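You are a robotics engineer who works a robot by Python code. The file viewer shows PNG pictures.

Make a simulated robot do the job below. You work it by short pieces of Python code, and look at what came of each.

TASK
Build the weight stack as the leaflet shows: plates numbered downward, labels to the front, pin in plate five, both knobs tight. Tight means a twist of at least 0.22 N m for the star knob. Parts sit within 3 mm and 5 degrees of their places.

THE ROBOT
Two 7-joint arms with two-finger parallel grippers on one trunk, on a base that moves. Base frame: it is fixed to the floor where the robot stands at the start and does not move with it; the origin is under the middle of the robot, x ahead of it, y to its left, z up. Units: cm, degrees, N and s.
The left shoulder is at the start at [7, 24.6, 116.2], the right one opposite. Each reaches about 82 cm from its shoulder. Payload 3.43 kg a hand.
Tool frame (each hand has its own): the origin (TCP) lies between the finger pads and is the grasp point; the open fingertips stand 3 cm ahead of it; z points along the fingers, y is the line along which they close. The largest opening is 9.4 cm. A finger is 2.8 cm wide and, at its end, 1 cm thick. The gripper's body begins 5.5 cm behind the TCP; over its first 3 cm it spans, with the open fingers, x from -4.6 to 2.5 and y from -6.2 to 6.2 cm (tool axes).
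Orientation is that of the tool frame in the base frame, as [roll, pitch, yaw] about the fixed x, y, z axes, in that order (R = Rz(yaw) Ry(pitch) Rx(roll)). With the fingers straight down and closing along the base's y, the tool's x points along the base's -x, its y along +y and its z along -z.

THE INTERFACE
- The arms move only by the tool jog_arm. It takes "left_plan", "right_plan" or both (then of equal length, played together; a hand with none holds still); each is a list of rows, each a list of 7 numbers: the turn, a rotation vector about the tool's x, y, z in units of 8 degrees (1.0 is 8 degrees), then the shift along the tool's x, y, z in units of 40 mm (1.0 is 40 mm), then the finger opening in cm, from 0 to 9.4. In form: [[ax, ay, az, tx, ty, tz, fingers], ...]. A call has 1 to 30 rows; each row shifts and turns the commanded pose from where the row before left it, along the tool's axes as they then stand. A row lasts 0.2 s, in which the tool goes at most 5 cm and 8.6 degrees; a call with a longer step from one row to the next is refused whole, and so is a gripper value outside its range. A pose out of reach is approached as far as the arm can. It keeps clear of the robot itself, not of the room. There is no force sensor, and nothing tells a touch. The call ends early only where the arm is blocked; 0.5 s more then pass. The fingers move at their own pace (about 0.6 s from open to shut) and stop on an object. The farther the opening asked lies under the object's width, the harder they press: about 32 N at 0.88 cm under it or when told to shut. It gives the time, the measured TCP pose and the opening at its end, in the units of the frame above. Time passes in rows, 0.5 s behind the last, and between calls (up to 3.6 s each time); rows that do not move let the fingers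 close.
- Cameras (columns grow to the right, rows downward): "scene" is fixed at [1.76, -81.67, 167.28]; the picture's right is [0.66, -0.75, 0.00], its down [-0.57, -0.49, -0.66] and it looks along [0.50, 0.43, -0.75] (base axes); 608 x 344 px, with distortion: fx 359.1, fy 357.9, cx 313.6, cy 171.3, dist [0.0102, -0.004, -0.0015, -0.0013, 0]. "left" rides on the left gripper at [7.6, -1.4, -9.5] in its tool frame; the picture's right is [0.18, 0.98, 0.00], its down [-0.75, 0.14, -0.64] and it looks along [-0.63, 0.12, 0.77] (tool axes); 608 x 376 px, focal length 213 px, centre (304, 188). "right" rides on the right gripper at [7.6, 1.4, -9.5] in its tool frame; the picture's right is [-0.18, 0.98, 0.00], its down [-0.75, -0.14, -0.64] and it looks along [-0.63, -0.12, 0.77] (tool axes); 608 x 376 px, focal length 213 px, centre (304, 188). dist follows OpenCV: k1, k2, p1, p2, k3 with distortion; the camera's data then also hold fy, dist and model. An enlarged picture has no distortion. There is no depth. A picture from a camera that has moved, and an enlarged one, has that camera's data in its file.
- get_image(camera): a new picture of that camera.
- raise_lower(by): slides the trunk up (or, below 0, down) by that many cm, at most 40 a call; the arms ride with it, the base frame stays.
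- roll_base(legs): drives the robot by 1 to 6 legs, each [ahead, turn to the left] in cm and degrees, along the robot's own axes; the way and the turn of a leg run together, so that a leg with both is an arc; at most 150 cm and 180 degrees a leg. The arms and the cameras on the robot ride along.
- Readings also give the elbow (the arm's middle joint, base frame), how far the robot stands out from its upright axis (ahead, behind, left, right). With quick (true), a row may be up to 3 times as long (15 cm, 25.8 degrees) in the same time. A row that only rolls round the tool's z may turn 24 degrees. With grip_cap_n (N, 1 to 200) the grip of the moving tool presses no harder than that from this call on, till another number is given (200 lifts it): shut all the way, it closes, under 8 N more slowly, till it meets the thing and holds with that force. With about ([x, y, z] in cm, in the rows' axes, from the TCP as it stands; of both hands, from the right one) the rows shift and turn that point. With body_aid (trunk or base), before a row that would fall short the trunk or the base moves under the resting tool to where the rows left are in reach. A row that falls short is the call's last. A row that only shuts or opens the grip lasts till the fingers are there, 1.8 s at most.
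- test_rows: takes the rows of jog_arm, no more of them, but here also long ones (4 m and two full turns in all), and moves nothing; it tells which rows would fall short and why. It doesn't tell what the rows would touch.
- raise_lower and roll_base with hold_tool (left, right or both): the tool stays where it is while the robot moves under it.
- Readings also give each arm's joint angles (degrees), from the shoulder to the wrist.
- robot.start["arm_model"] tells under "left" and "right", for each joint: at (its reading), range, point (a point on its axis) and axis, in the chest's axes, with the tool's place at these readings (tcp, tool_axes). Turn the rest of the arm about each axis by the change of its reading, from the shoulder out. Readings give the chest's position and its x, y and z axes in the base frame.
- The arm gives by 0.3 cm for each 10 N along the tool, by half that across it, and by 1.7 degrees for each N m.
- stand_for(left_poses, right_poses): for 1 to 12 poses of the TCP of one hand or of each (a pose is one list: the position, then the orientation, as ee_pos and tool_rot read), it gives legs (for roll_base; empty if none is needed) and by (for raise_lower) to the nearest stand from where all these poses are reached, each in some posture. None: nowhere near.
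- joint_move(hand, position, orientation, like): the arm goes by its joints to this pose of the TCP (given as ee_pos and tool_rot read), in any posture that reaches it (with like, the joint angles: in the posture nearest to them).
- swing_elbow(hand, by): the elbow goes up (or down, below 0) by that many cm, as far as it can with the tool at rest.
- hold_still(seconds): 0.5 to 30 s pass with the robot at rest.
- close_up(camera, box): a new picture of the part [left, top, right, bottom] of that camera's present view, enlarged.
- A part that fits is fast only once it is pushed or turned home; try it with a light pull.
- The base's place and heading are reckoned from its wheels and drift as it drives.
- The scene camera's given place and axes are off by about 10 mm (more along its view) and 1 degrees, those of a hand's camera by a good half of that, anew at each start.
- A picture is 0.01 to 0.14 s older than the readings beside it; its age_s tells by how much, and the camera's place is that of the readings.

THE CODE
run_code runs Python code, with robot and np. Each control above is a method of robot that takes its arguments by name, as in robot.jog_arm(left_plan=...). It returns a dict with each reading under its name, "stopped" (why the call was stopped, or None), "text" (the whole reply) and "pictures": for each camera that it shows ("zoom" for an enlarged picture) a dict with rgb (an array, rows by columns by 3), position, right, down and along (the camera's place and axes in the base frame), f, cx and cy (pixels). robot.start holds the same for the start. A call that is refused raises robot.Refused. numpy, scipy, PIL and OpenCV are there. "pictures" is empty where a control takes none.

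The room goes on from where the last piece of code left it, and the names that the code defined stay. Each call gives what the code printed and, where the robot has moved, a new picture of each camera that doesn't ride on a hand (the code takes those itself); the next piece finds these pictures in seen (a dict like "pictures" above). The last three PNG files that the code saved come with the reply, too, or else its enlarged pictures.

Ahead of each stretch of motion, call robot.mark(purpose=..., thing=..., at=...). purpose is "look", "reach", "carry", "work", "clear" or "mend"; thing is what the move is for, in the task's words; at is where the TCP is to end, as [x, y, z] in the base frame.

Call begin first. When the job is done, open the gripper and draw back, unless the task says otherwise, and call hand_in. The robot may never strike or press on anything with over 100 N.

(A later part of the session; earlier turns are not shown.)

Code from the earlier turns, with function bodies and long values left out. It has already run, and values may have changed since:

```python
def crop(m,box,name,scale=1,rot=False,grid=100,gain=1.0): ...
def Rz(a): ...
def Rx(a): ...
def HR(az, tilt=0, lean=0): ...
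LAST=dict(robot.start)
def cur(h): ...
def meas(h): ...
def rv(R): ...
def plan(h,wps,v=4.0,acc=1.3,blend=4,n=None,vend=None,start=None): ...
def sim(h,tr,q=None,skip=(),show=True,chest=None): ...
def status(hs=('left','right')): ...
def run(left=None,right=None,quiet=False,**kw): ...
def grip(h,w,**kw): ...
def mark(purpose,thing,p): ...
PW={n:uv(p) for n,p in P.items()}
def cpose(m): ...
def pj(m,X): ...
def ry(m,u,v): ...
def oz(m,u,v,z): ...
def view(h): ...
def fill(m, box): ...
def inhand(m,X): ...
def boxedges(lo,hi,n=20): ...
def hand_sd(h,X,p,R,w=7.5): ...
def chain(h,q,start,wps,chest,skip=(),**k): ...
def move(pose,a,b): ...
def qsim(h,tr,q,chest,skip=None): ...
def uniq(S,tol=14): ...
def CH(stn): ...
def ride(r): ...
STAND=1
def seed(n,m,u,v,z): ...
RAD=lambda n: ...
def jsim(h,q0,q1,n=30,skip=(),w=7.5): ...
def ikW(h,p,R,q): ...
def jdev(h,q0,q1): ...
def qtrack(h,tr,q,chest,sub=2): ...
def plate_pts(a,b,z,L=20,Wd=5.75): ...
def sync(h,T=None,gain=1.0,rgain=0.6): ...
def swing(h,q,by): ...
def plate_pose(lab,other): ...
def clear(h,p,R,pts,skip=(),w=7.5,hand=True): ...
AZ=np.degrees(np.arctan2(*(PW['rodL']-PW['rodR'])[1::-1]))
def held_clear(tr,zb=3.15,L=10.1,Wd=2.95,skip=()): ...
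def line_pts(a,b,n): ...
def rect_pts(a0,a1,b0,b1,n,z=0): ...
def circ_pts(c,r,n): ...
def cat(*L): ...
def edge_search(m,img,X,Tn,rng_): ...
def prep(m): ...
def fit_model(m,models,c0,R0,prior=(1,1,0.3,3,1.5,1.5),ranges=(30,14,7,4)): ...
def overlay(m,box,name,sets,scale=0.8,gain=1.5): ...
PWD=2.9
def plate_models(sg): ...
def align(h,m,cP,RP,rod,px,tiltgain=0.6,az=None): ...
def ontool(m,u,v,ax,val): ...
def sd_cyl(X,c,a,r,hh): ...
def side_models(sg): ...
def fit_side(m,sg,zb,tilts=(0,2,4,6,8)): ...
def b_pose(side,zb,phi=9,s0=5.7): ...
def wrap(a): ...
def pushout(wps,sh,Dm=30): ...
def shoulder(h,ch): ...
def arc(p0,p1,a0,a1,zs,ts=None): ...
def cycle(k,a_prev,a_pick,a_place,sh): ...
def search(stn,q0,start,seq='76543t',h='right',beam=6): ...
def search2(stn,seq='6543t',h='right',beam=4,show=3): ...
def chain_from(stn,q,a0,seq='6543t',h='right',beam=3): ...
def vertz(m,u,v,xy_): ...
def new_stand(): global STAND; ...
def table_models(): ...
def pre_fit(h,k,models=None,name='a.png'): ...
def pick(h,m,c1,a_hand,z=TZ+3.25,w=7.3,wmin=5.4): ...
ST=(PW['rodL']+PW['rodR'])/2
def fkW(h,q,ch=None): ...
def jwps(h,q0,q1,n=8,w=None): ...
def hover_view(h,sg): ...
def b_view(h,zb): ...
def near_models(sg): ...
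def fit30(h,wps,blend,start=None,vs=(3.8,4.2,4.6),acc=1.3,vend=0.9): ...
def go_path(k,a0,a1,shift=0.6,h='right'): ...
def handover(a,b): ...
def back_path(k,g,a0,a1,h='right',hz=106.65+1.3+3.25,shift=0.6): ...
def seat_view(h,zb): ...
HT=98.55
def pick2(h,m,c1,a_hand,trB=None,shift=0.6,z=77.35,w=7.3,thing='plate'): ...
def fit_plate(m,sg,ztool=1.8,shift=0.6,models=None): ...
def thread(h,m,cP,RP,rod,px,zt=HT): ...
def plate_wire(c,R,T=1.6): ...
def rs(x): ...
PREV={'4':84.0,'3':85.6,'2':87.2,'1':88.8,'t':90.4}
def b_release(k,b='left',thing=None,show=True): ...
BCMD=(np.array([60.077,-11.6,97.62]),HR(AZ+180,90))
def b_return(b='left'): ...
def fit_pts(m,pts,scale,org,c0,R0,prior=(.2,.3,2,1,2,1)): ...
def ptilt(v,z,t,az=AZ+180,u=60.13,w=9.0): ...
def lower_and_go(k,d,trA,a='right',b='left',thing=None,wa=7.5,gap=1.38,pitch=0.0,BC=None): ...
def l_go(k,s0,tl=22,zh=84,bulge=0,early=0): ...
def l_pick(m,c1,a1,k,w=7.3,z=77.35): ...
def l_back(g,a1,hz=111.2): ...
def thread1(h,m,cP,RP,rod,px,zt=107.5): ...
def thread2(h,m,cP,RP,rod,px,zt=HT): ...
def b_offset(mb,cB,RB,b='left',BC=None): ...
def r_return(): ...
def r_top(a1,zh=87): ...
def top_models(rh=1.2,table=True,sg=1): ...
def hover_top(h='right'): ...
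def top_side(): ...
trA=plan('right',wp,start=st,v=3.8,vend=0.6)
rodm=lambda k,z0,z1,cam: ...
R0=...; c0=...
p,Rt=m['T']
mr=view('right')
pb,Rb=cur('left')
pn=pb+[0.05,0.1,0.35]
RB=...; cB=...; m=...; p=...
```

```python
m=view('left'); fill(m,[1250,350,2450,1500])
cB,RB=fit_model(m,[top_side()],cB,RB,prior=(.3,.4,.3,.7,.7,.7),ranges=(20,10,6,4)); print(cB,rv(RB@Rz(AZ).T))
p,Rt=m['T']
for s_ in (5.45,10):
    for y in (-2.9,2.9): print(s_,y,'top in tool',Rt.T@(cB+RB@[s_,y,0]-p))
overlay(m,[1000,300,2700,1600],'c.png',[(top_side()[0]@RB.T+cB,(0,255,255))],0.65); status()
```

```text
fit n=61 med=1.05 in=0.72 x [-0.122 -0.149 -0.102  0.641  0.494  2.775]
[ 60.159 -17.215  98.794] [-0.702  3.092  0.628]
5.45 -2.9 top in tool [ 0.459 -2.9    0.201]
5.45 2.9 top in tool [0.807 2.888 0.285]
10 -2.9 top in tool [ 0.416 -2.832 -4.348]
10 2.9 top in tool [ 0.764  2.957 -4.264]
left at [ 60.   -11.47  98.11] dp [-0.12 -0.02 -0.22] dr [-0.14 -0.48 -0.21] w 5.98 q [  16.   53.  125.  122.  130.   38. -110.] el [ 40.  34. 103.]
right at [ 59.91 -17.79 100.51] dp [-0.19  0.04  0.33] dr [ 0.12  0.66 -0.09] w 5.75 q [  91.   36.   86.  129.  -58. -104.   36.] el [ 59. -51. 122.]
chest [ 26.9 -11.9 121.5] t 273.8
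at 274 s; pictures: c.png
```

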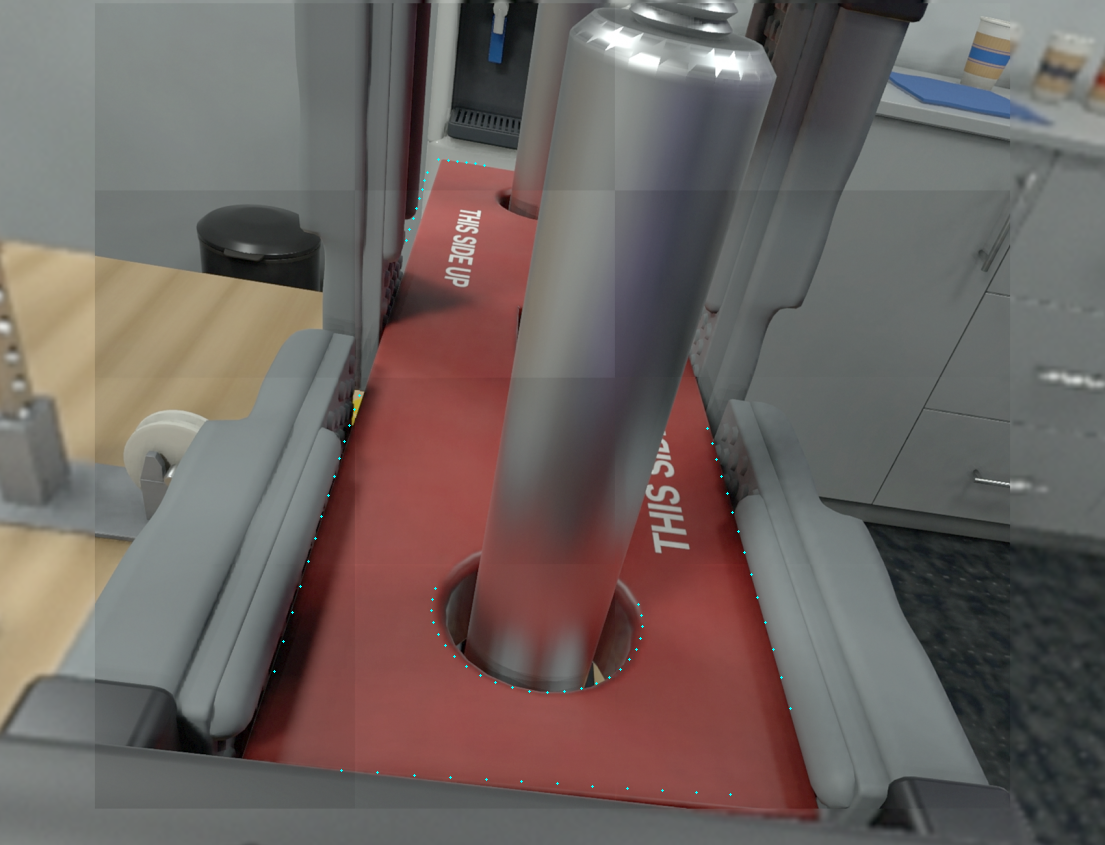

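```python
p,R=cur('right'); end=np.r_[60.1,-11.5,PREV['t']+1.4]; up=lambda t:Rx(-t)@BCMD[1]
mark('carry','top plate',end)
run(right=[(p,R,7.5),(p+[0,0,0.3],R,7.6)],quiet=True); print(LAST['left_width'],meas('left')[0])
if 5.6<LAST['left_width']<6.1:
    trB=plan('left',[(np.r_[end[:2],pn[2]-2],up(0.4)),(end,up(-0.2))],v=1.6,acc=0.6,vend=0.35,blend=0.5)
    ok=run(right=trA,left=trB)
    m=view('left'); fill(m,[1250,350,2450,1500])
    cB,RB=fit_model(m,[top_side()],np.r_[ST[:2],92.45],Rz(AZ),prior=(.3,.4,.3,.7,1.5,.3),ranges=(16,10,6,4)); print(cB,rv(RB@Rz(AZ).T))
    overlay(m,[1000,300,2700,1600],'c.png',[(top_side()[0]@RB.T+cB,(0,255,255)),(rodm('rodL',92.5,99,cpose(m)[0]),(0,255,0)),(rodm('rodR',92.5,99,cpose(m)[0]),(0,255,0))],0.65)
```

```text
5.97 [ 59.995 -11.529  97.92 ]
left at [ 60.03 -11.7   91.75] dp [-0.07 -0.2  -0.05] dr [ 0.23 -0.79 -0.22] w 5.97 q [  12.   48.  124.  112.  130.   43. -121.] el [ 40.  33. 101.]
right at [ 83.85 -39.58 101.39] dp [-0.3  -0.02  0.19] dr [ 0.4  -0.2  -0.19] w 4.06 q [  87.   48.   93.   85.  -59. -115.  -15.] el [ 55. -56. 120.]
chest [ 26.8 -11.9 121.4] t 279.4
fit n=53 med=0.33 in=0.94 x [-0.077  0.143 -0.053 -0.363 -0.486 -0.317]
[ 59.96  -17.23   92.397] [ 0.487 -0.314 -0.363]
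at 279 s; pictures: scene, c.png
```

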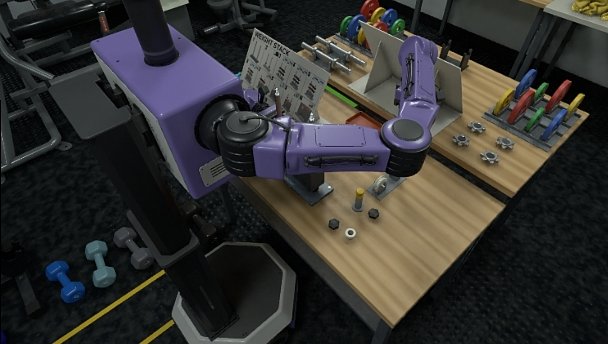

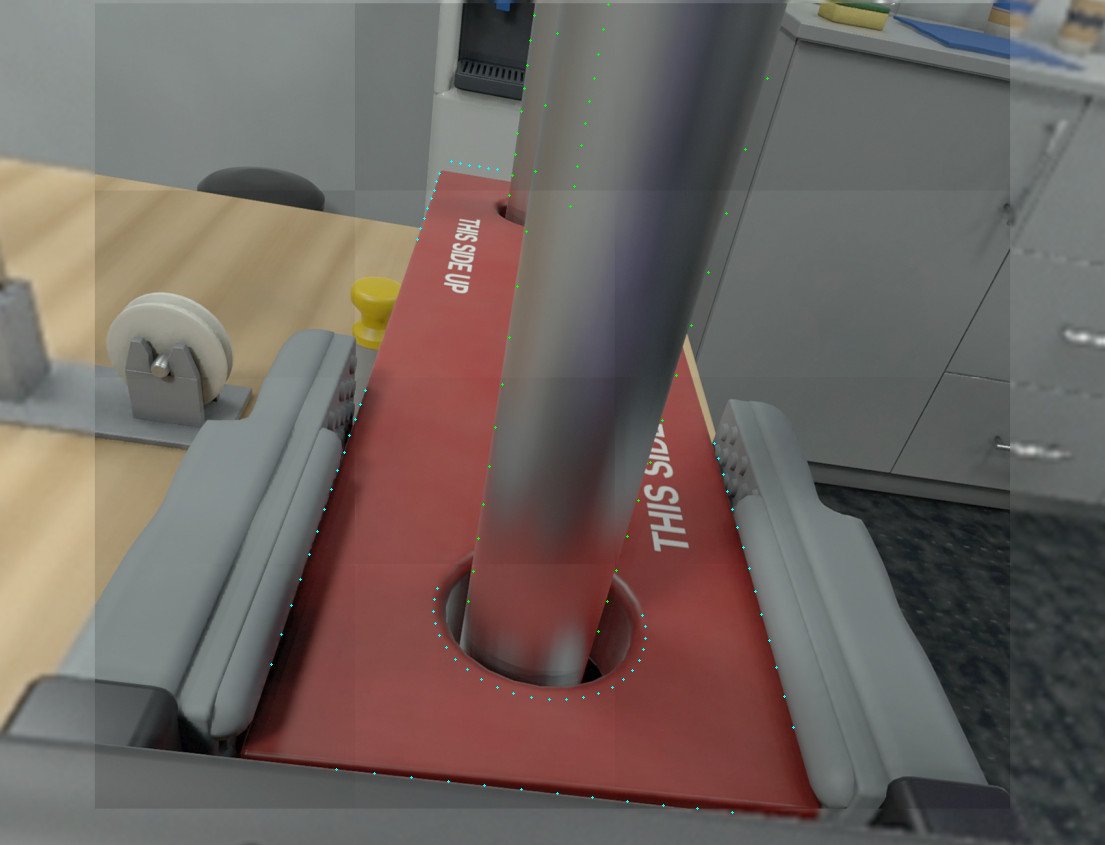

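```python
c0,R0=fit_pts(m,[((10,-PWD,0),(243,752)),((-10,-PWD,0),(441,171)),((7.5+1.3,0,0),(541,686))],0.65,[1000,300],np.r_[ST[:2],92.35],Rz(AZ),prior=(.3,.4,.15,.5,2,.5))
cB,RB=fit_model(m,[top_side()],c0,R0,prior=(.3,.4,.3,.7,.7,.4),ranges=(5,4,3)); print(cB,rv(RB@Rz(AZ).T),'holes',cB+RB@[7.5,0,0],cB-RB@[7.5,0,0])
overlay(m,[1000,300,2700,1600],'c.png',[(top_side()[0]@RB.T+cB,(0,255,255)),(rodm('rodL',92.5,99,cpose(m)[0]),(0,255,0)),(rodm('rodR',92.5,99,cpose(m)[0]),(0,255,0))],0.65)
ms=view('right'); ms['st']=STAND; fill(ms,[1300,500,2400,1500]); _=crop(ms,[1100,300,2600,1600],'r.png',0.75,gain=1.5)
```

```text
res [-0.2 -1.3 -0.5 -0.3  0.4  1.5]
fit n=62 med=0.36 in=0.90 x [-0.04  -0.006 -0.006 -0.078  0.104  0.004]
[ 60.005 -17.41   92.273] [ 1.36   0.798 -0.147] holes [59.99  -9.912 92.451] [ 60.019 -24.908  92.094]
at 279 s; pictures: c.png, r.png
```

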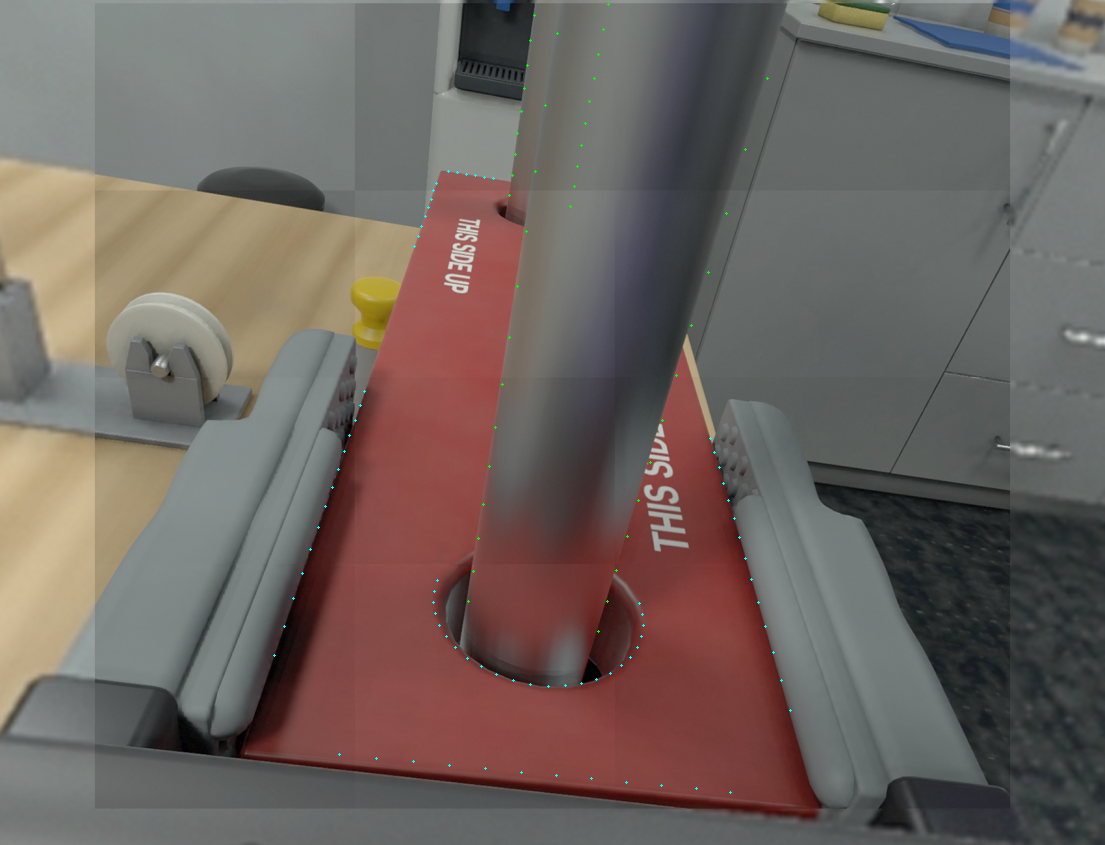

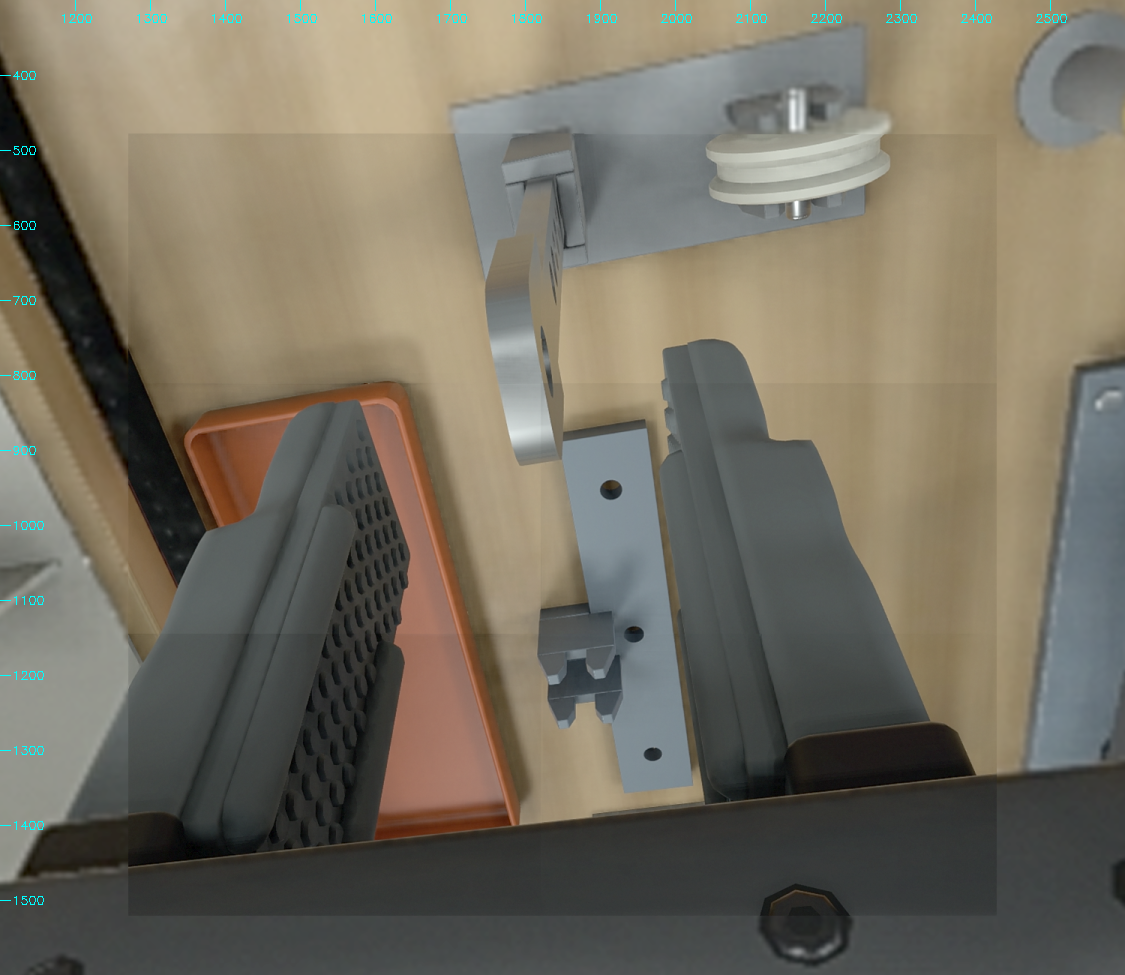

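```python
pb,Rb=cur('left'); pn=pb+[0.1,0.24,0.0]; mark('carry','top plate',pn)
run(left=[(pn,Rx(-0.5)@Rb,0)])
m=view('left'); fill(m,[1250,350,2450,1500])
loc=(cB-p_prev[0])@p_prev[1] if 'p_prev' in globals() else None
cB,RB=fit_model(m,[top_side()],cB+[0.1,0.24,0.05],Rx(-0.5)@RB,prior=(.3,.4,.3,.7,.7,.4),ranges=(10,6,4,3)); print(cB,rv(RB@Rz(AZ).T),'holes',cB+RB@[7.5,0,0],cB-RB@[7.5,0,0])
overlay(m,[1000,300,2700,1600],'c.png',[(top_side()[0]@RB.T+cB,(0,255,255)),(rodm('rodL',92.5,99,cpose(m)[0]),(0,255,0)),(rodm('rodR',92.5,99,cpose(m)[0]),(0,255,0))],0.65)
```

```text
left at [ 60.05 -11.67  91.74] dp [-0.15 -0.41 -0.06] dr [ 0.38 -0.7  -0.41] w 5.97 q [  12.   48.  124.  112.  130.   44. -121.] el [ 40.  32. 101.]
chest [ 26.7 -12.  121.4] t 280.2
fit n=56 med=0.37 in=0.89 x [ 0.01   0.144 -0.005 -0.297 -0.214 -1.035]
[ 59.96 -17.16  92.32] [ 1.075 -0.235 -0.456] holes [59.984 -9.662 92.461] [ 59.936 -24.659  92.179]
at 280 s; pictures: scene, c.png
```

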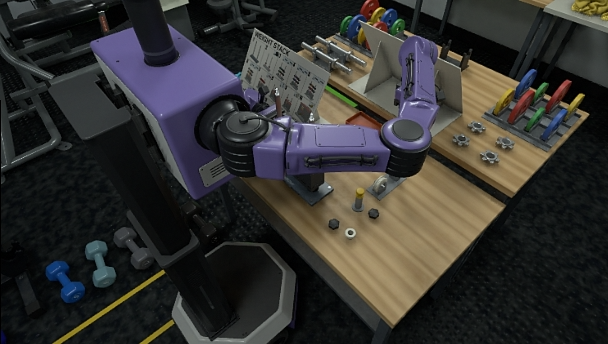

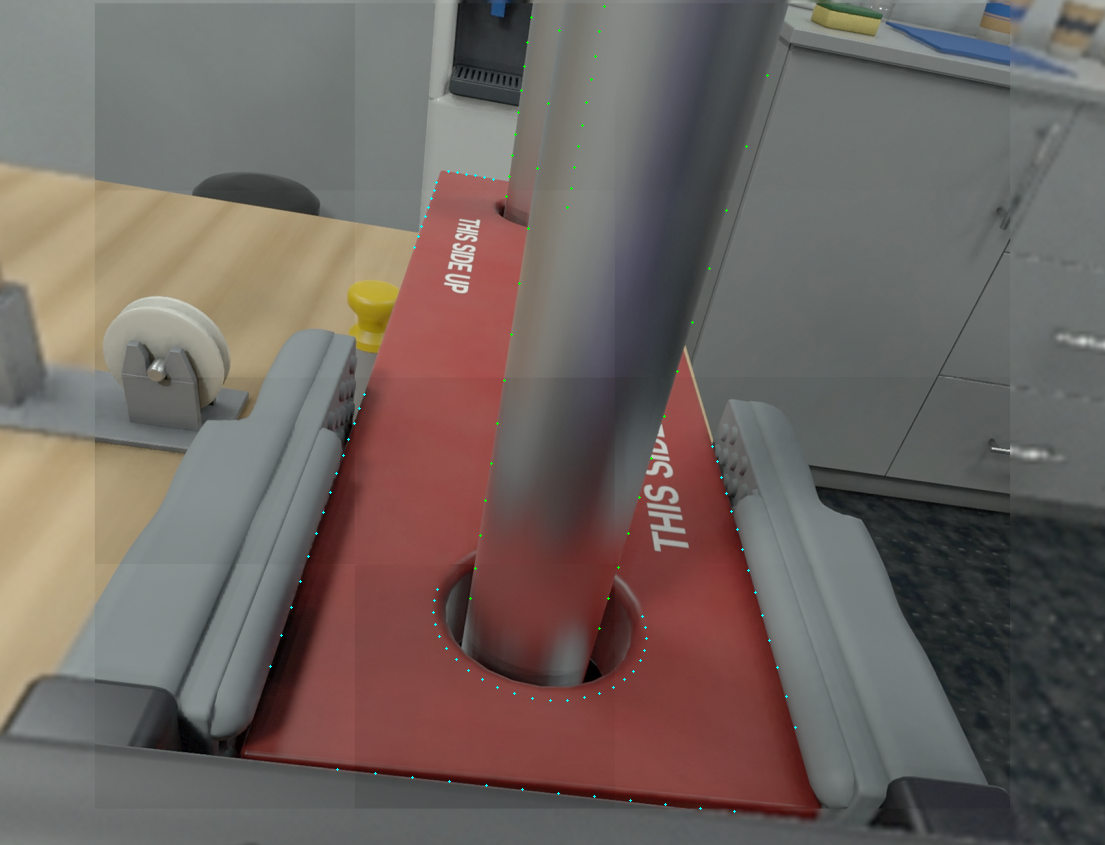

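```python
c0,R0=fit_pts(m,[((10,-PWD,0),(243,752)),((-10,-PWD,0),(441,171)),((7.5+1.3,0,0),(541,686))],0.65,[1000,300],np.r_[ST[:2],92.35],Rz(AZ),prior=(.3,.4,.15,.5,2,.5))
cB,RB=fit_model(m,[top_side()],c0,R0,prior=(.3,.4,.3,.7,.7,.4),ranges=(5,4,3)); print(cB,rv(RB@Rz(AZ).T)); locB=(inhand(m,cB),m['T'][1].T@RB)
pb,Rb=cur('left'); pn=pb+[0.1,0.22,0.0]
run(left=[(pn,Rz(0.45)@Rb,0)])
m=view('left'); fill(m,[1250,350,2450,1500]); p,Rt=m['T']; cB,RB=p+Rt@locB[0],Rt@locB[1]; print(cB,rv(RB@Rz(AZ).T),'holes',cB+RB@[7.5,0,0],cB-RB@[7.5,0,0])
overlay(m,[1000,300,2700,1600],'c.png',[(top_side()[0]@RB.T+cB,(0,255,255)),(rodm('rodL',92.5,99,cpose(m)[0]),(0,255,0)),(rodm('rodR',92.5,99,cpose(m)[0]),(0,255,0))],0.65)
```

```text
res [-0.1 -1.3 -0.7 -0.3  0.4  1.5]
fit n=63 med=0.53 in=0.95 x [-0.022  0.009 -0.004 -0.041 -0.055 -0.927]
[ 59.965 -17.349  92.3  ] [ 1.274 -0.138 -0.411]
left at [ 60.05 -11.66  91.74] dp [-0.25 -0.62 -0.06] dr [ 0.33 -0.6  -0.96] w 5.97 q [  12.   48.  124.  112.  130.   44. -122.] el [ 40.  32. 101.]
chest [ 26.7 -12.1 121.4] t 280.6
[ 59.963 -17.283  92.304] [ 1.148 -0.015 -0.479] holes [59.99  -9.784 92.455] [ 59.935 -24.781  92.154]
at 281 s; pictures: scene, c.png
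```

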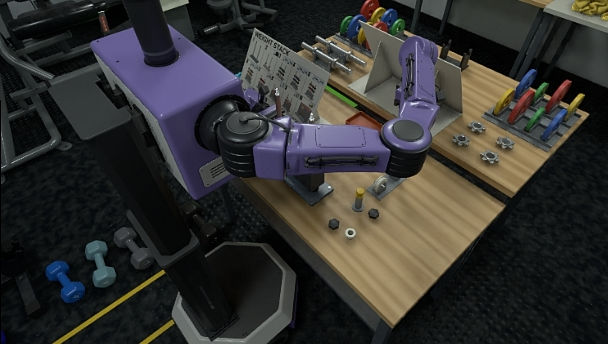

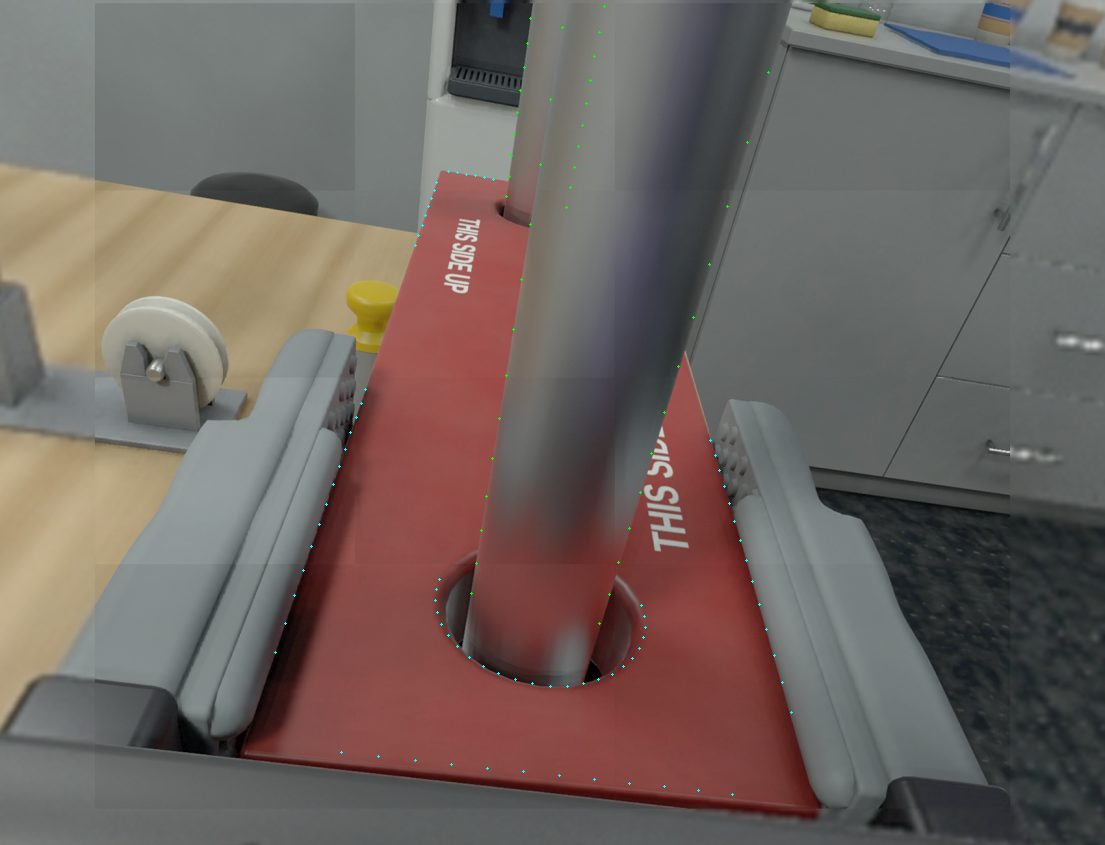

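```python
pn=np.array([60.2,-11.45,91.9]); Rn=Rz(0.15)@Rx(-0.5)@BCMD[1]; mark('mend','top plate',pn)
run(left=[(pn+[0,0,0.45],Rn,0),(pn+[0,0,0.3],Rn,0),(pn,Rn,0)])
m=view('left'); fill(m,[1250,350,2450,1500]); p,Rt=m['T']; cB,RB=p+Rt@locB[0],Rt@locB[1]; print(cB,rv(RB@Rz(AZ).T),'holes',cB+RB@[7.5,0,0],cB-RB@[7.5,0,0])
overlay(m,[1000,300,2700,1600],'c.png',[(top_side()[0]@RB.T+cB,(0,255,255)),(rodm('rodL',92.5,99,cpose(m)[0]),(0,255,0)),(rodm('rodR',92.5,99,cpose(m)[0]),(0,255,0))],0.65)
```

```text
left at [ 60.14 -11.54  91.76] dp [-0.06 -0.09 -0.14] dr [ 0.77  0.3  -0.07] w 5.97 q [  12.   48.  124.  112.  130.   43. -120.] el [ 40.  33. 101.]
chest [ 26.8 -11.9 121.4] t 282.1
[ 60.144 -17.301  92.28 ] [1.357 1.116 0.045] holes [60.105 -9.803 92.459] [ 60.184 -24.798  92.102]
at 282 s; pictures: scene, c.png
```

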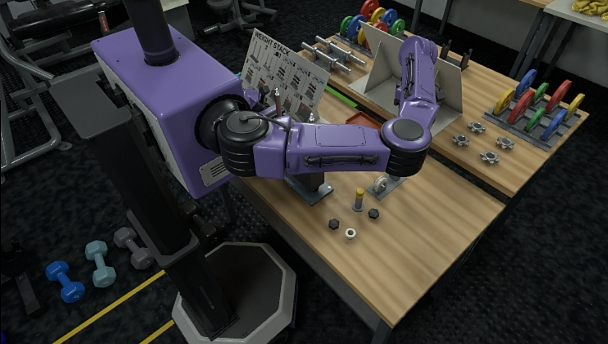

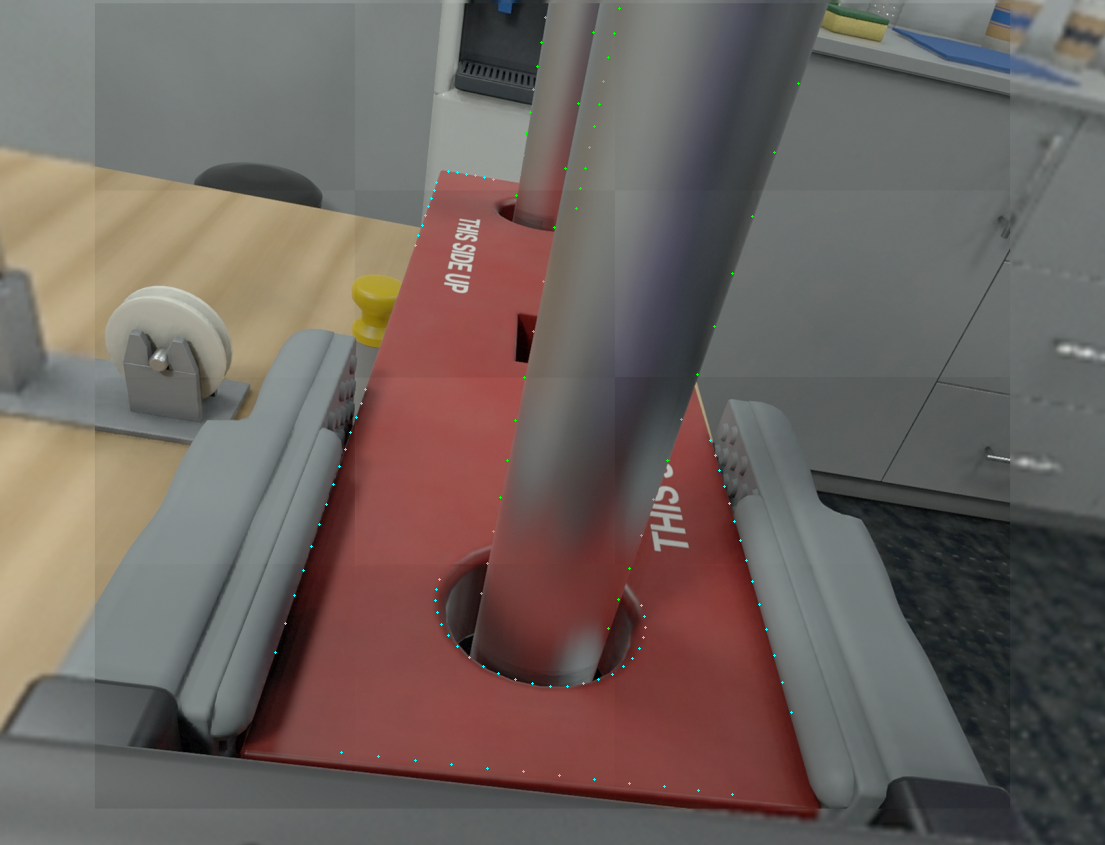

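```python
b_release('t','left',thing='top plate',show=False)
m=view('left'); fill(m,[1250,350,2450,1500])
def top_side2():
    t=np.radians(np.linspace(-100,100,24)); hole=(np.c_[7.5+1.3*np.cos(t),1.3*np.sin(t),0*t],np.c_[-np.sin(t),np.cos(t),0*t])
    return cat(line_pts((9.3,PWD,0),(-2,PWD,0),14),line_pts((9.3,-PWD,0),(-9.5,-PWD,0),24),line_pts((-9.96,-PWD,0),(-9.96,-1.2,0),6),hole)
cB,RB=fit_model(m,[top_side2()],np.r_[60.14,-17.3,92.05],Rz(AZ),prior=(.3,.4,.1,.7,.2,.2),ranges=(12,8,4,3)); print(cB,rv(RB@Rz(AZ).T))
overlay(m,[1000,300,2700,1600],'c.png',[(top_side2()[0]@RB.T+cB,(0,255,255)),(rodm('rodL',92.5,99,cpose(m)[0]),(0,255,0)),(rodm('rodR',92.5,99,cpose(m)[0]),(0,255,0))],0.55)
ms=view('right'); ms['st']=STAND; fill(ms,[1600,400,2000,1000]); _=crop(ms,[1600,400,2000,1000],'r.png',1.8,gain=1.3,grid=50)
sc=view('scene'); u,v=pj(sc,np.array([84,-39.6,86])); fill(sc,[u-150,v-280,u+150,v+280]); _=crop(sc,[u-150,v-280,u+150,v+280],'s.png',1.8,grid=50)
```

```text
fit n=60 med=0.15 in=0.90 x [-0.064  0.07  -0.093  0.002 -0.233 -0.002]
[ 60.07  -17.364  91.957] [ 0.233 -0.001  0.002]
at 284 s; pictures: scene, c.png, r.png, s.png
```

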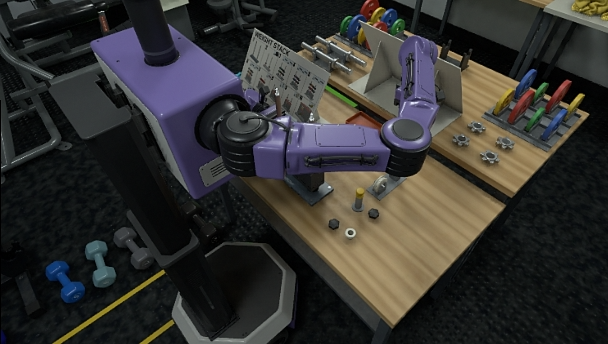

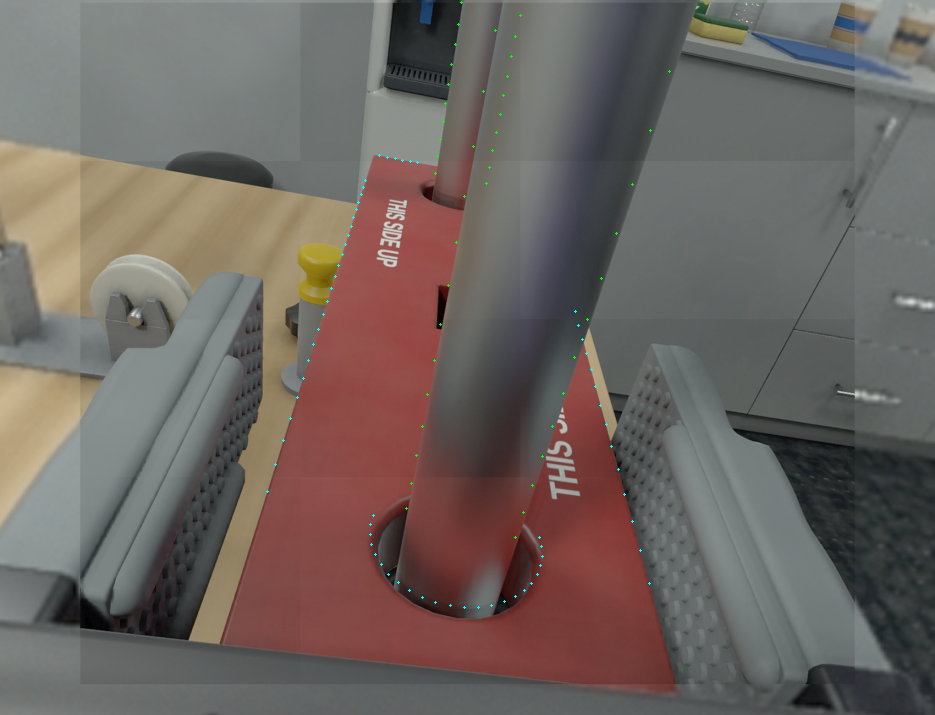

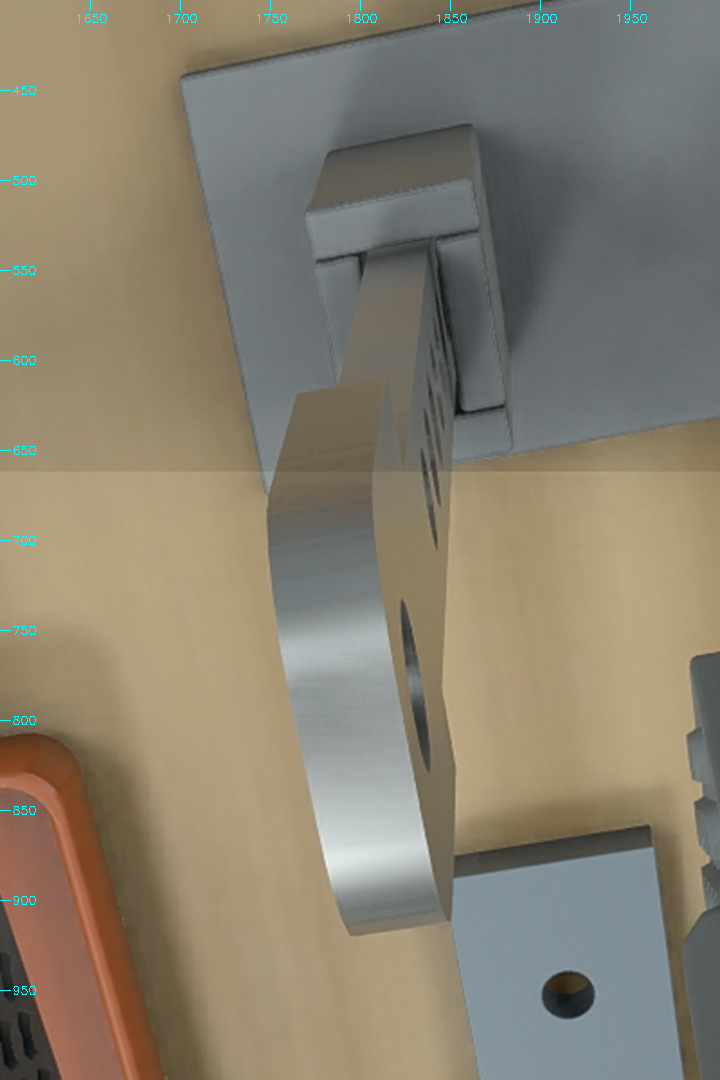

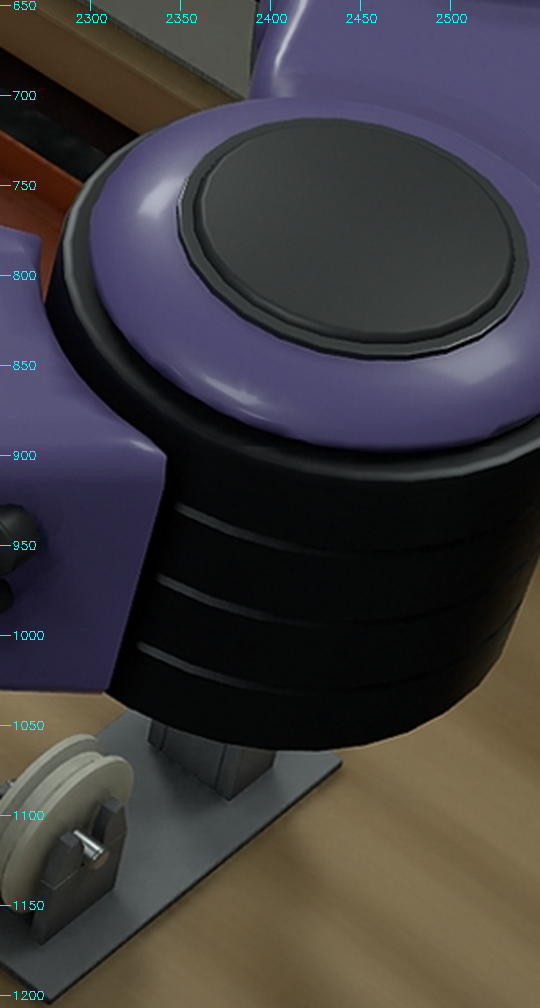

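```python
P=lambda x,y:(1600+x/1.8,400+y/1.8)
for nm,(x,y),z in [('sh -v back',(297,394),90.4),('sh -v front',(386,381),90.4),('sh +v front',(456,765),90.4),('holder back',(366,252),79),('holder front',(433,238),79),('eye',(415,686),93.1),('base corner',(181,75),74.4),('cbR',(568,994),75.1)]:
    print(nm,oz(ms,*P(x,y),z))
u,v=pj(m,np.array([84,-39.6,86])); print(u,v); fill(m,[u-200,max(v-400,0),u+200,v+330])
stem_w=lambda c,t=0.75:np.vstack([line_pts(a,b,10)[0] for a,b in [((0,-1,0),(0,-1,-14)),((0,1,0),(0,1,-14)),((t,1,0),(t,1,-14)),((0,-1.78,0),(0,1.78,0))]]+[np.c_[0*np.arange(20),1.78*np.cos(np.linspace(0,np.pi,20)),3.0+1.78*np.sin(np.linspace(0,np.pi,20))]])+c
overlay(m,[u-200,max(v-400,0),u+200,v+330],'c.png',[(stem_w(np.array([83.84,-39.56,90.4])),(255,0,0))],1.5)
overlay(ms,[1600,400,2000,1000],'r.png',[(stem_w(np.array([83.84,-39.56,90.4])),(255,0,0))],1.8)
```

```text
sh -v back [ 84.477 -41.451  90.4  ]
sh -v front [ 83.698 -41.427  90.4  ]
sh +v front [ 83.658 -37.922  90.4  ]
holder back [ 84.497 -40.644  79.   ]
holder front [ 83.615 -40.661  79.   ]
eye [ 83.687 -39.65   93.1  ]
base corner [ 87.001 -42.639  74.4  ]
cbR [ 83.487 -27.749  75.1  ]
935.7769085763878 527.3610236910691
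at 284 s; pictures: c.png, r.png
```

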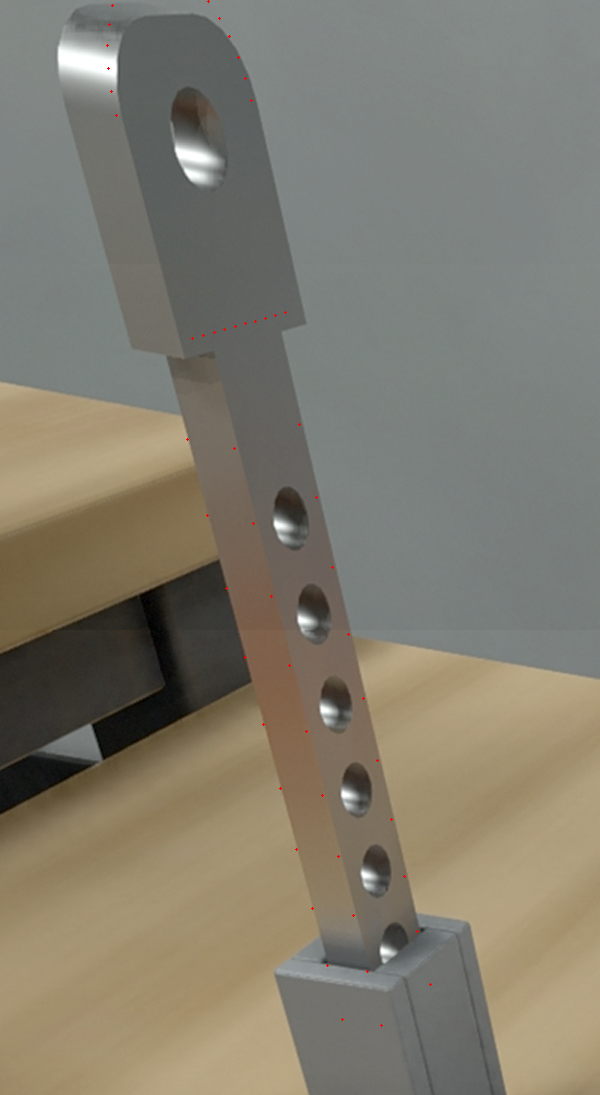

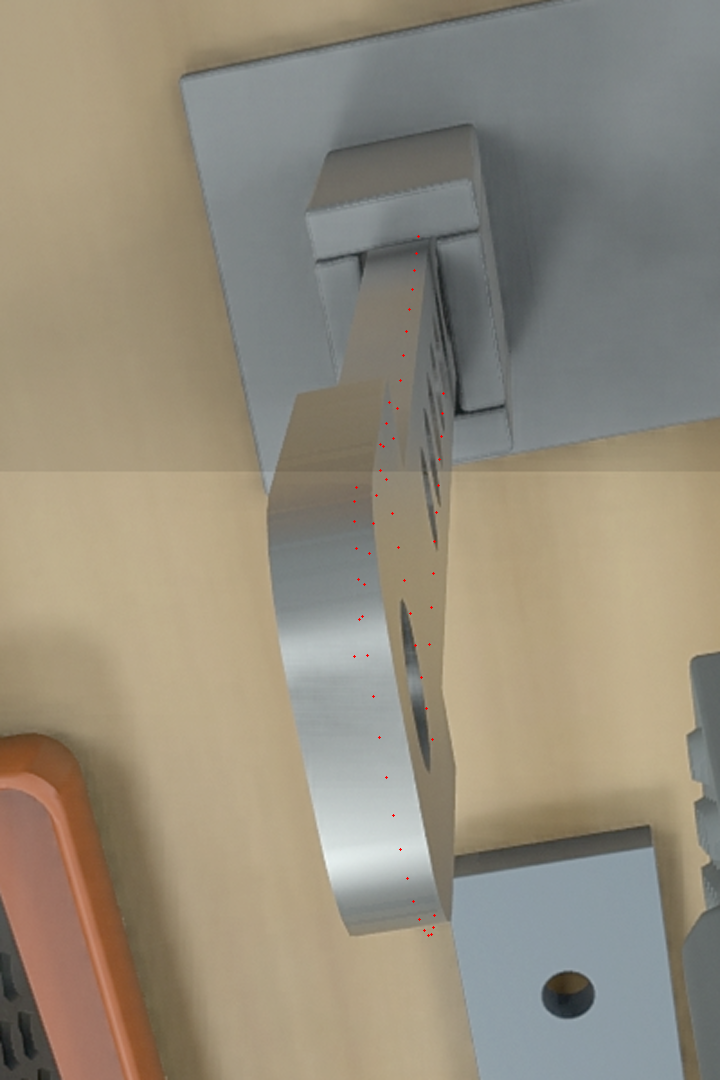

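```python
uL,vL=pj(m,np.array([84,-39.6,86])); x0,y0=int(uL-200),int(max(vL-400,0)); PLf=lambda x,y:(x0+x/1.5,y0+y/1.5)
def tri(obs):
    A_=np.zeros((3,3)); b=np.zeros(3)
    for mm,u,v in obs:
        p,d=ry(mm,u,v); Mx=np.eye(3)-np.outer(d,d); A_+=Mx; b+=Mx@p
    X=np.linalg.solve(A_,b); return X,[round(float(np.linalg.norm(np.cross(X-ry(*o)[0],ry(*o)[1]))),2) for o in obs]
print('sh -v front',tri([(m,*PLf(305,323)),(ms,*P(386,381))]))
print('sh +v front',tri([(m,*PLf(184,358)),(ms,*P(456,765))]))
print('eye',tri([(m,*PLf(199,138)),(ms,*P(415,686))]))
def on_u(mm,u,v,U):
    p,d=ry(mm,u,v); return p+d*(U-p[0])/d[0]
for nm,xy in [('top',(170,14)),('eye',(199,138)),('sh-',(305,323)),('sh+',(184,358)),('bar-',(283,331)),('bar+',(214,351)),('h1',(291,518)),('h5',(376,870)),('bar- low',(420,930)),('bar+ low',(378,966))]:
    print(nm,on_u(m,*PLf(*xy),83.76))
```

```text
sh -v front (array([ 83.759, -41.358,  90.197]), [0.05, 0.05])
sh +v front (array([ 83.736, -37.8  ,  90.183]), [0.07, 0.07])
eye (array([ 83.744, -39.587,  93.004]), [0.06, 0.06])
top [ 83.76  -39.538  94.605]
eye [ 83.76  -39.509  93.025]
sh- [ 83.76  -41.257  90.224]
sh+ [ 83.76  -37.709  90.215]
bar- [ 83.76  -40.554  90.199]
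bar+ [ 83.76  -38.522  90.194]
h1 [ 83.76  -39.499  87.452]
h5 [ 83.76  -39.48   81.027]
bar- low [ 83.76  -40.475  79.355]
bar+ low [ 83.76  -38.78   79.311]
at 284 s; pictures: none, as the robot has not moved
```

```python
sync('right',ms['T'],1.0,1.0); Rs=HR(AZ+180.3,5); SP=np.array([84.08,-39.65,94.6]); gs=SP-0.4*Rs[:,2]
t1=plan('right',[(gs+[0,0,2.5],Rs,3.0),(gs,Rs,2.4)],v=2.0,acc=0.8,vend=0.45,blend=1)
p,R=cur('left'); tl=plan('left',[(p+[0,2,0.5],R,8.4),(p+[0.2,7.5,1.5],R,8.4),(np.array([64,-1.5,94]),R,8.4)],v=2.6,acc=1.0,blend=2); sim('left',tl)
mark('reach','selector stem',gs); ok=run(right=t1,left=tl)
if ok:
    grip('right',0); ok=0.5<LAST['right_width']<0.95
if ok:
    p,R=cur('right'); mg=meas('right')[0]; hv=np.array([60.1,-17.15,114.0])+(gs-SP)*[1,1,0]
    tr=plan('right',[(p+[0,0,5.5],)],v=1.6,acc=0.6,vend=1.6)
    tr+=plan('right',[(p+[0,0,8],),(np.array([78,-29,111]),),(np.array([68,-18,114.3]),HR(AZ+180,5)),(hv,)],start=tr[-1],v=3.6,acc=1.6,vend=0.6,blend=3)
    sim('right',tr,skip=('stem',)); mark('carry','selector stem',hv-[0,0,17.2]); ok=run(right=tr)
    vr=view('right'); vl=view('left'); tip=np.array([60.1,-17.15,93])
    u,v=pj(vr,tip); fill(vr,[u-150,v-100,u+150,v+500]); crop(vr,[u-200,v-150,u+200,v+500],'r.png',1.6,grid=50)
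    u,v=pj(vl,tip); fill(vl,[u-200,v-600,u+200,v+150]); crop(vl,[u-250,v-600,u+250,v+150],'c.png',1.4,grid=50)
```

```text
left rows 7 err 0.01 lim 13 q [  10.   59.  134.  109.  137.   59. -128.] el [ 39.  36. 105.] [(2.94, 'rodL', 'fing', 0), (3.49, 'rodL', 'body', 0), (6.11, 'leaf', 'body', 6), (6.49, 'rodL', 'body2', 0)]
left at [63.98 -1.52 93.87] dp [-0.02 -0.02 -0.13] dr [-0.49 -0.15 -0.16] w 8.39 q [  10.   58.  134.  108.  137.   60. -129.] el [ 39.  36. 105.]
right at [ 84.07 -39.58  95.11] dp [-0.01  0.04  0.11] dr [ 0.3  -0.1  -0.61] w 2.47 q [  80.   46.   93.   83.  -67. -105.  -20.] el [ 56. -55. 118.]
chest [ 26.7 -11.9 121.5] t 286.4
right at [ 84.07 -39.58  95.11] dp [-0.01  0.04  0.11] dr [ 0.3   0.   -0.61] w 0.77 q [  80.   46.   93.   83.  -67. -105.  -20.] el [ 56. -55. 118.]
chest [ 26.7 -11.9 121.5] t 287.0
right rows 20 err 0.01 lim 22 q [ 114.   31.   89.  122.  -28. -116.   39.] el [ 58. -49. 132.] [(6.92, 'rodR', 'fing', 17), (7.2, 'rodL', 'fing', 19), (12.5, 'rodL', 'body', 19), (13.52, 'rodR', 'body', 13)]
right at [ 60.28 -16.83 114.1 ] dp [0.18 0.28 0.1 ] dr [ 0.   -0.1  -0.21] w 0.76 q [ 113.   30.   90.  122.  -28. -116.   40.] el [ 58. -49. 132.]
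chest [ 26.9 -12.  121.8] t 291.6
at 292 s; pictures: scene, r.png, c.png
```

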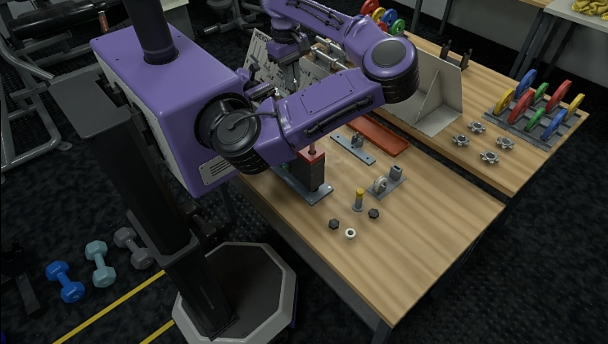

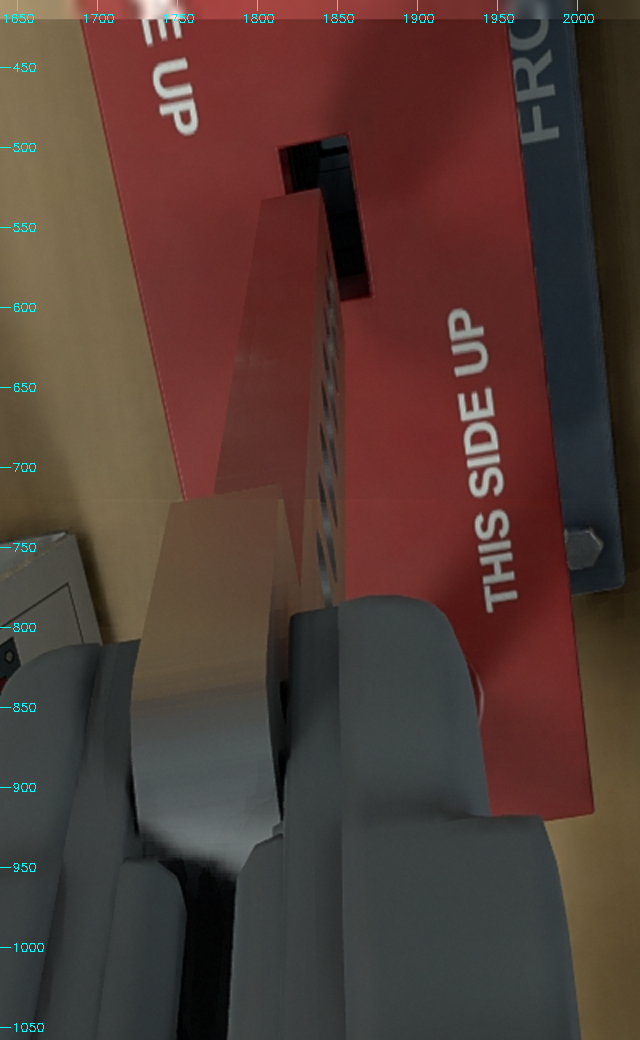

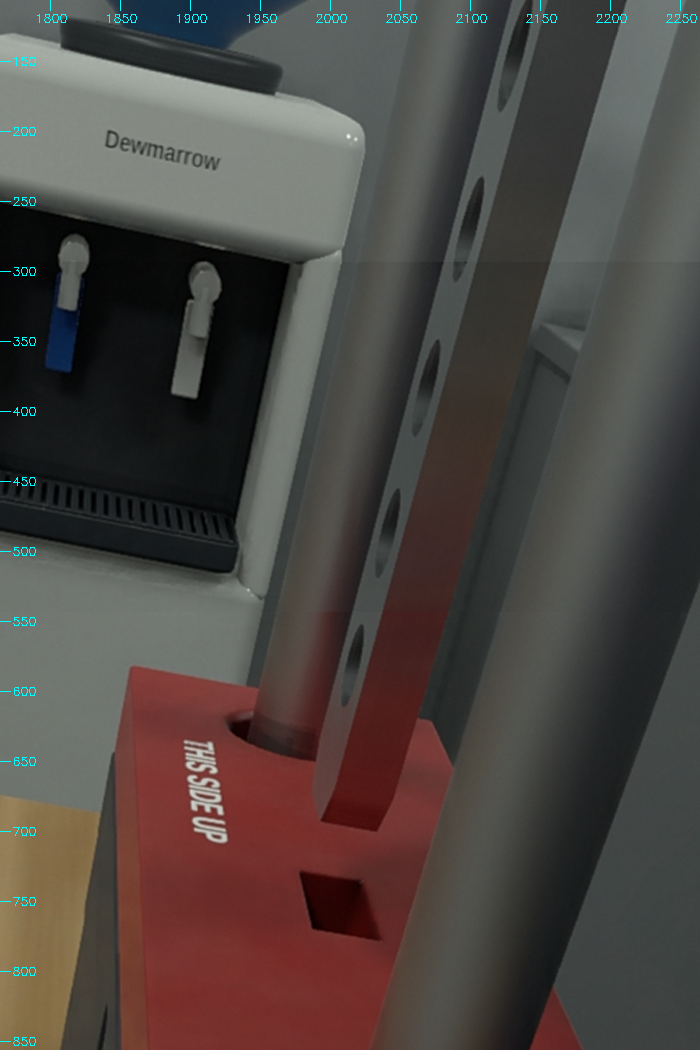

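```python
uR,vR=pj(vr,tip); uL,vL=pj(vl,tip)
PR=lambda x,y:(int(uR-200)+x/1.6,int(vR-150)+y/1.6); PLf=lambda x,y:(int(uL-250)+x/1.4,int(vL-600)+y/1.4)
sr=[oz(vr,*PR(*p),92.0) for p in [(278,148),(346,133),(372,296)]]; sl=[oz(vl,*PLf(*p),92.0) for p in [(300,872),(361,879),(312,930),(381,939)]]
print(np.array(sr),np.array(sl))
for z in (93.5,94,94.5,95): print(z,oz(vr,*PR(262,200),z),oz(vr,*PR(320,188),z))
def on_v(mm,u,v,V):
    p,d=ry(mm,u,v); return p+d*(V-p[1])/d[1]
for V in (-16.5,-16.0): print('tip',on_v(vl,*PLf(323,822),V),on_v(vl,*PLf(377,830),V),'hole8',on_v(vl,*PLf(352,664),V-0.5))
zs=meas('right')[0][2]-(95.11-90.2); print('shoulder z',zs,oz(vr,*PR(171,503),zs),oz(vr,*PR(280,484),zs))
crop(vr,[uR-60,vR-90,uR+70,vR+60],'r.png',6,gain=2.6,grid=0); crop(vl,[uL-80,vL-110,uL+80,vL+100],'c.png',4.5,gain=2.2,grid=0); print(uR,vR,uL,vL)
```

```text
[[ 60.55  -18.279  92.   ]
 [ 59.568 -18.305  92.   ]
 [ 59.539 -16.092  92.   ]] [[ 60.479 -18.339  92.   ]
 [ 59.526 -18.501  92.   ]
 [ 60.488 -16.208  92.   ]
 [ 59.482 -16.322  92.   ]]
93.5 [ 60.793 -17.904  93.5  ] [ 59.983 -17.918  93.5  ]
94 [ 60.758 -17.989  94.   ] [ 59.961 -18.003  94.   ]
94.5 [ 60.722 -18.074  94.5  ] [ 59.939 -18.088  94.5  ]
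95 [ 60.687 -18.159  95.   ] [ 59.917 -18.172  95.   ]
tip [ 60.671 -16.5    93.397] [ 59.923 -16.5    93.421] hole8 [ 60.74  -17.     95.319]
tip [ 60.763 -16.     93.563] [ 60.03  -16.     93.587] hole8 [ 60.828 -16.5    95.443]
shoulder z 109.19047208135716 [ 60.702 -18.698 109.19 ] [ 59.9   -18.701 109.19 ]
1839.940426157707 558.8007370447733 2014.7680770949685 706.2381479188039
at 292 s; pictures: r.png, c.png
```

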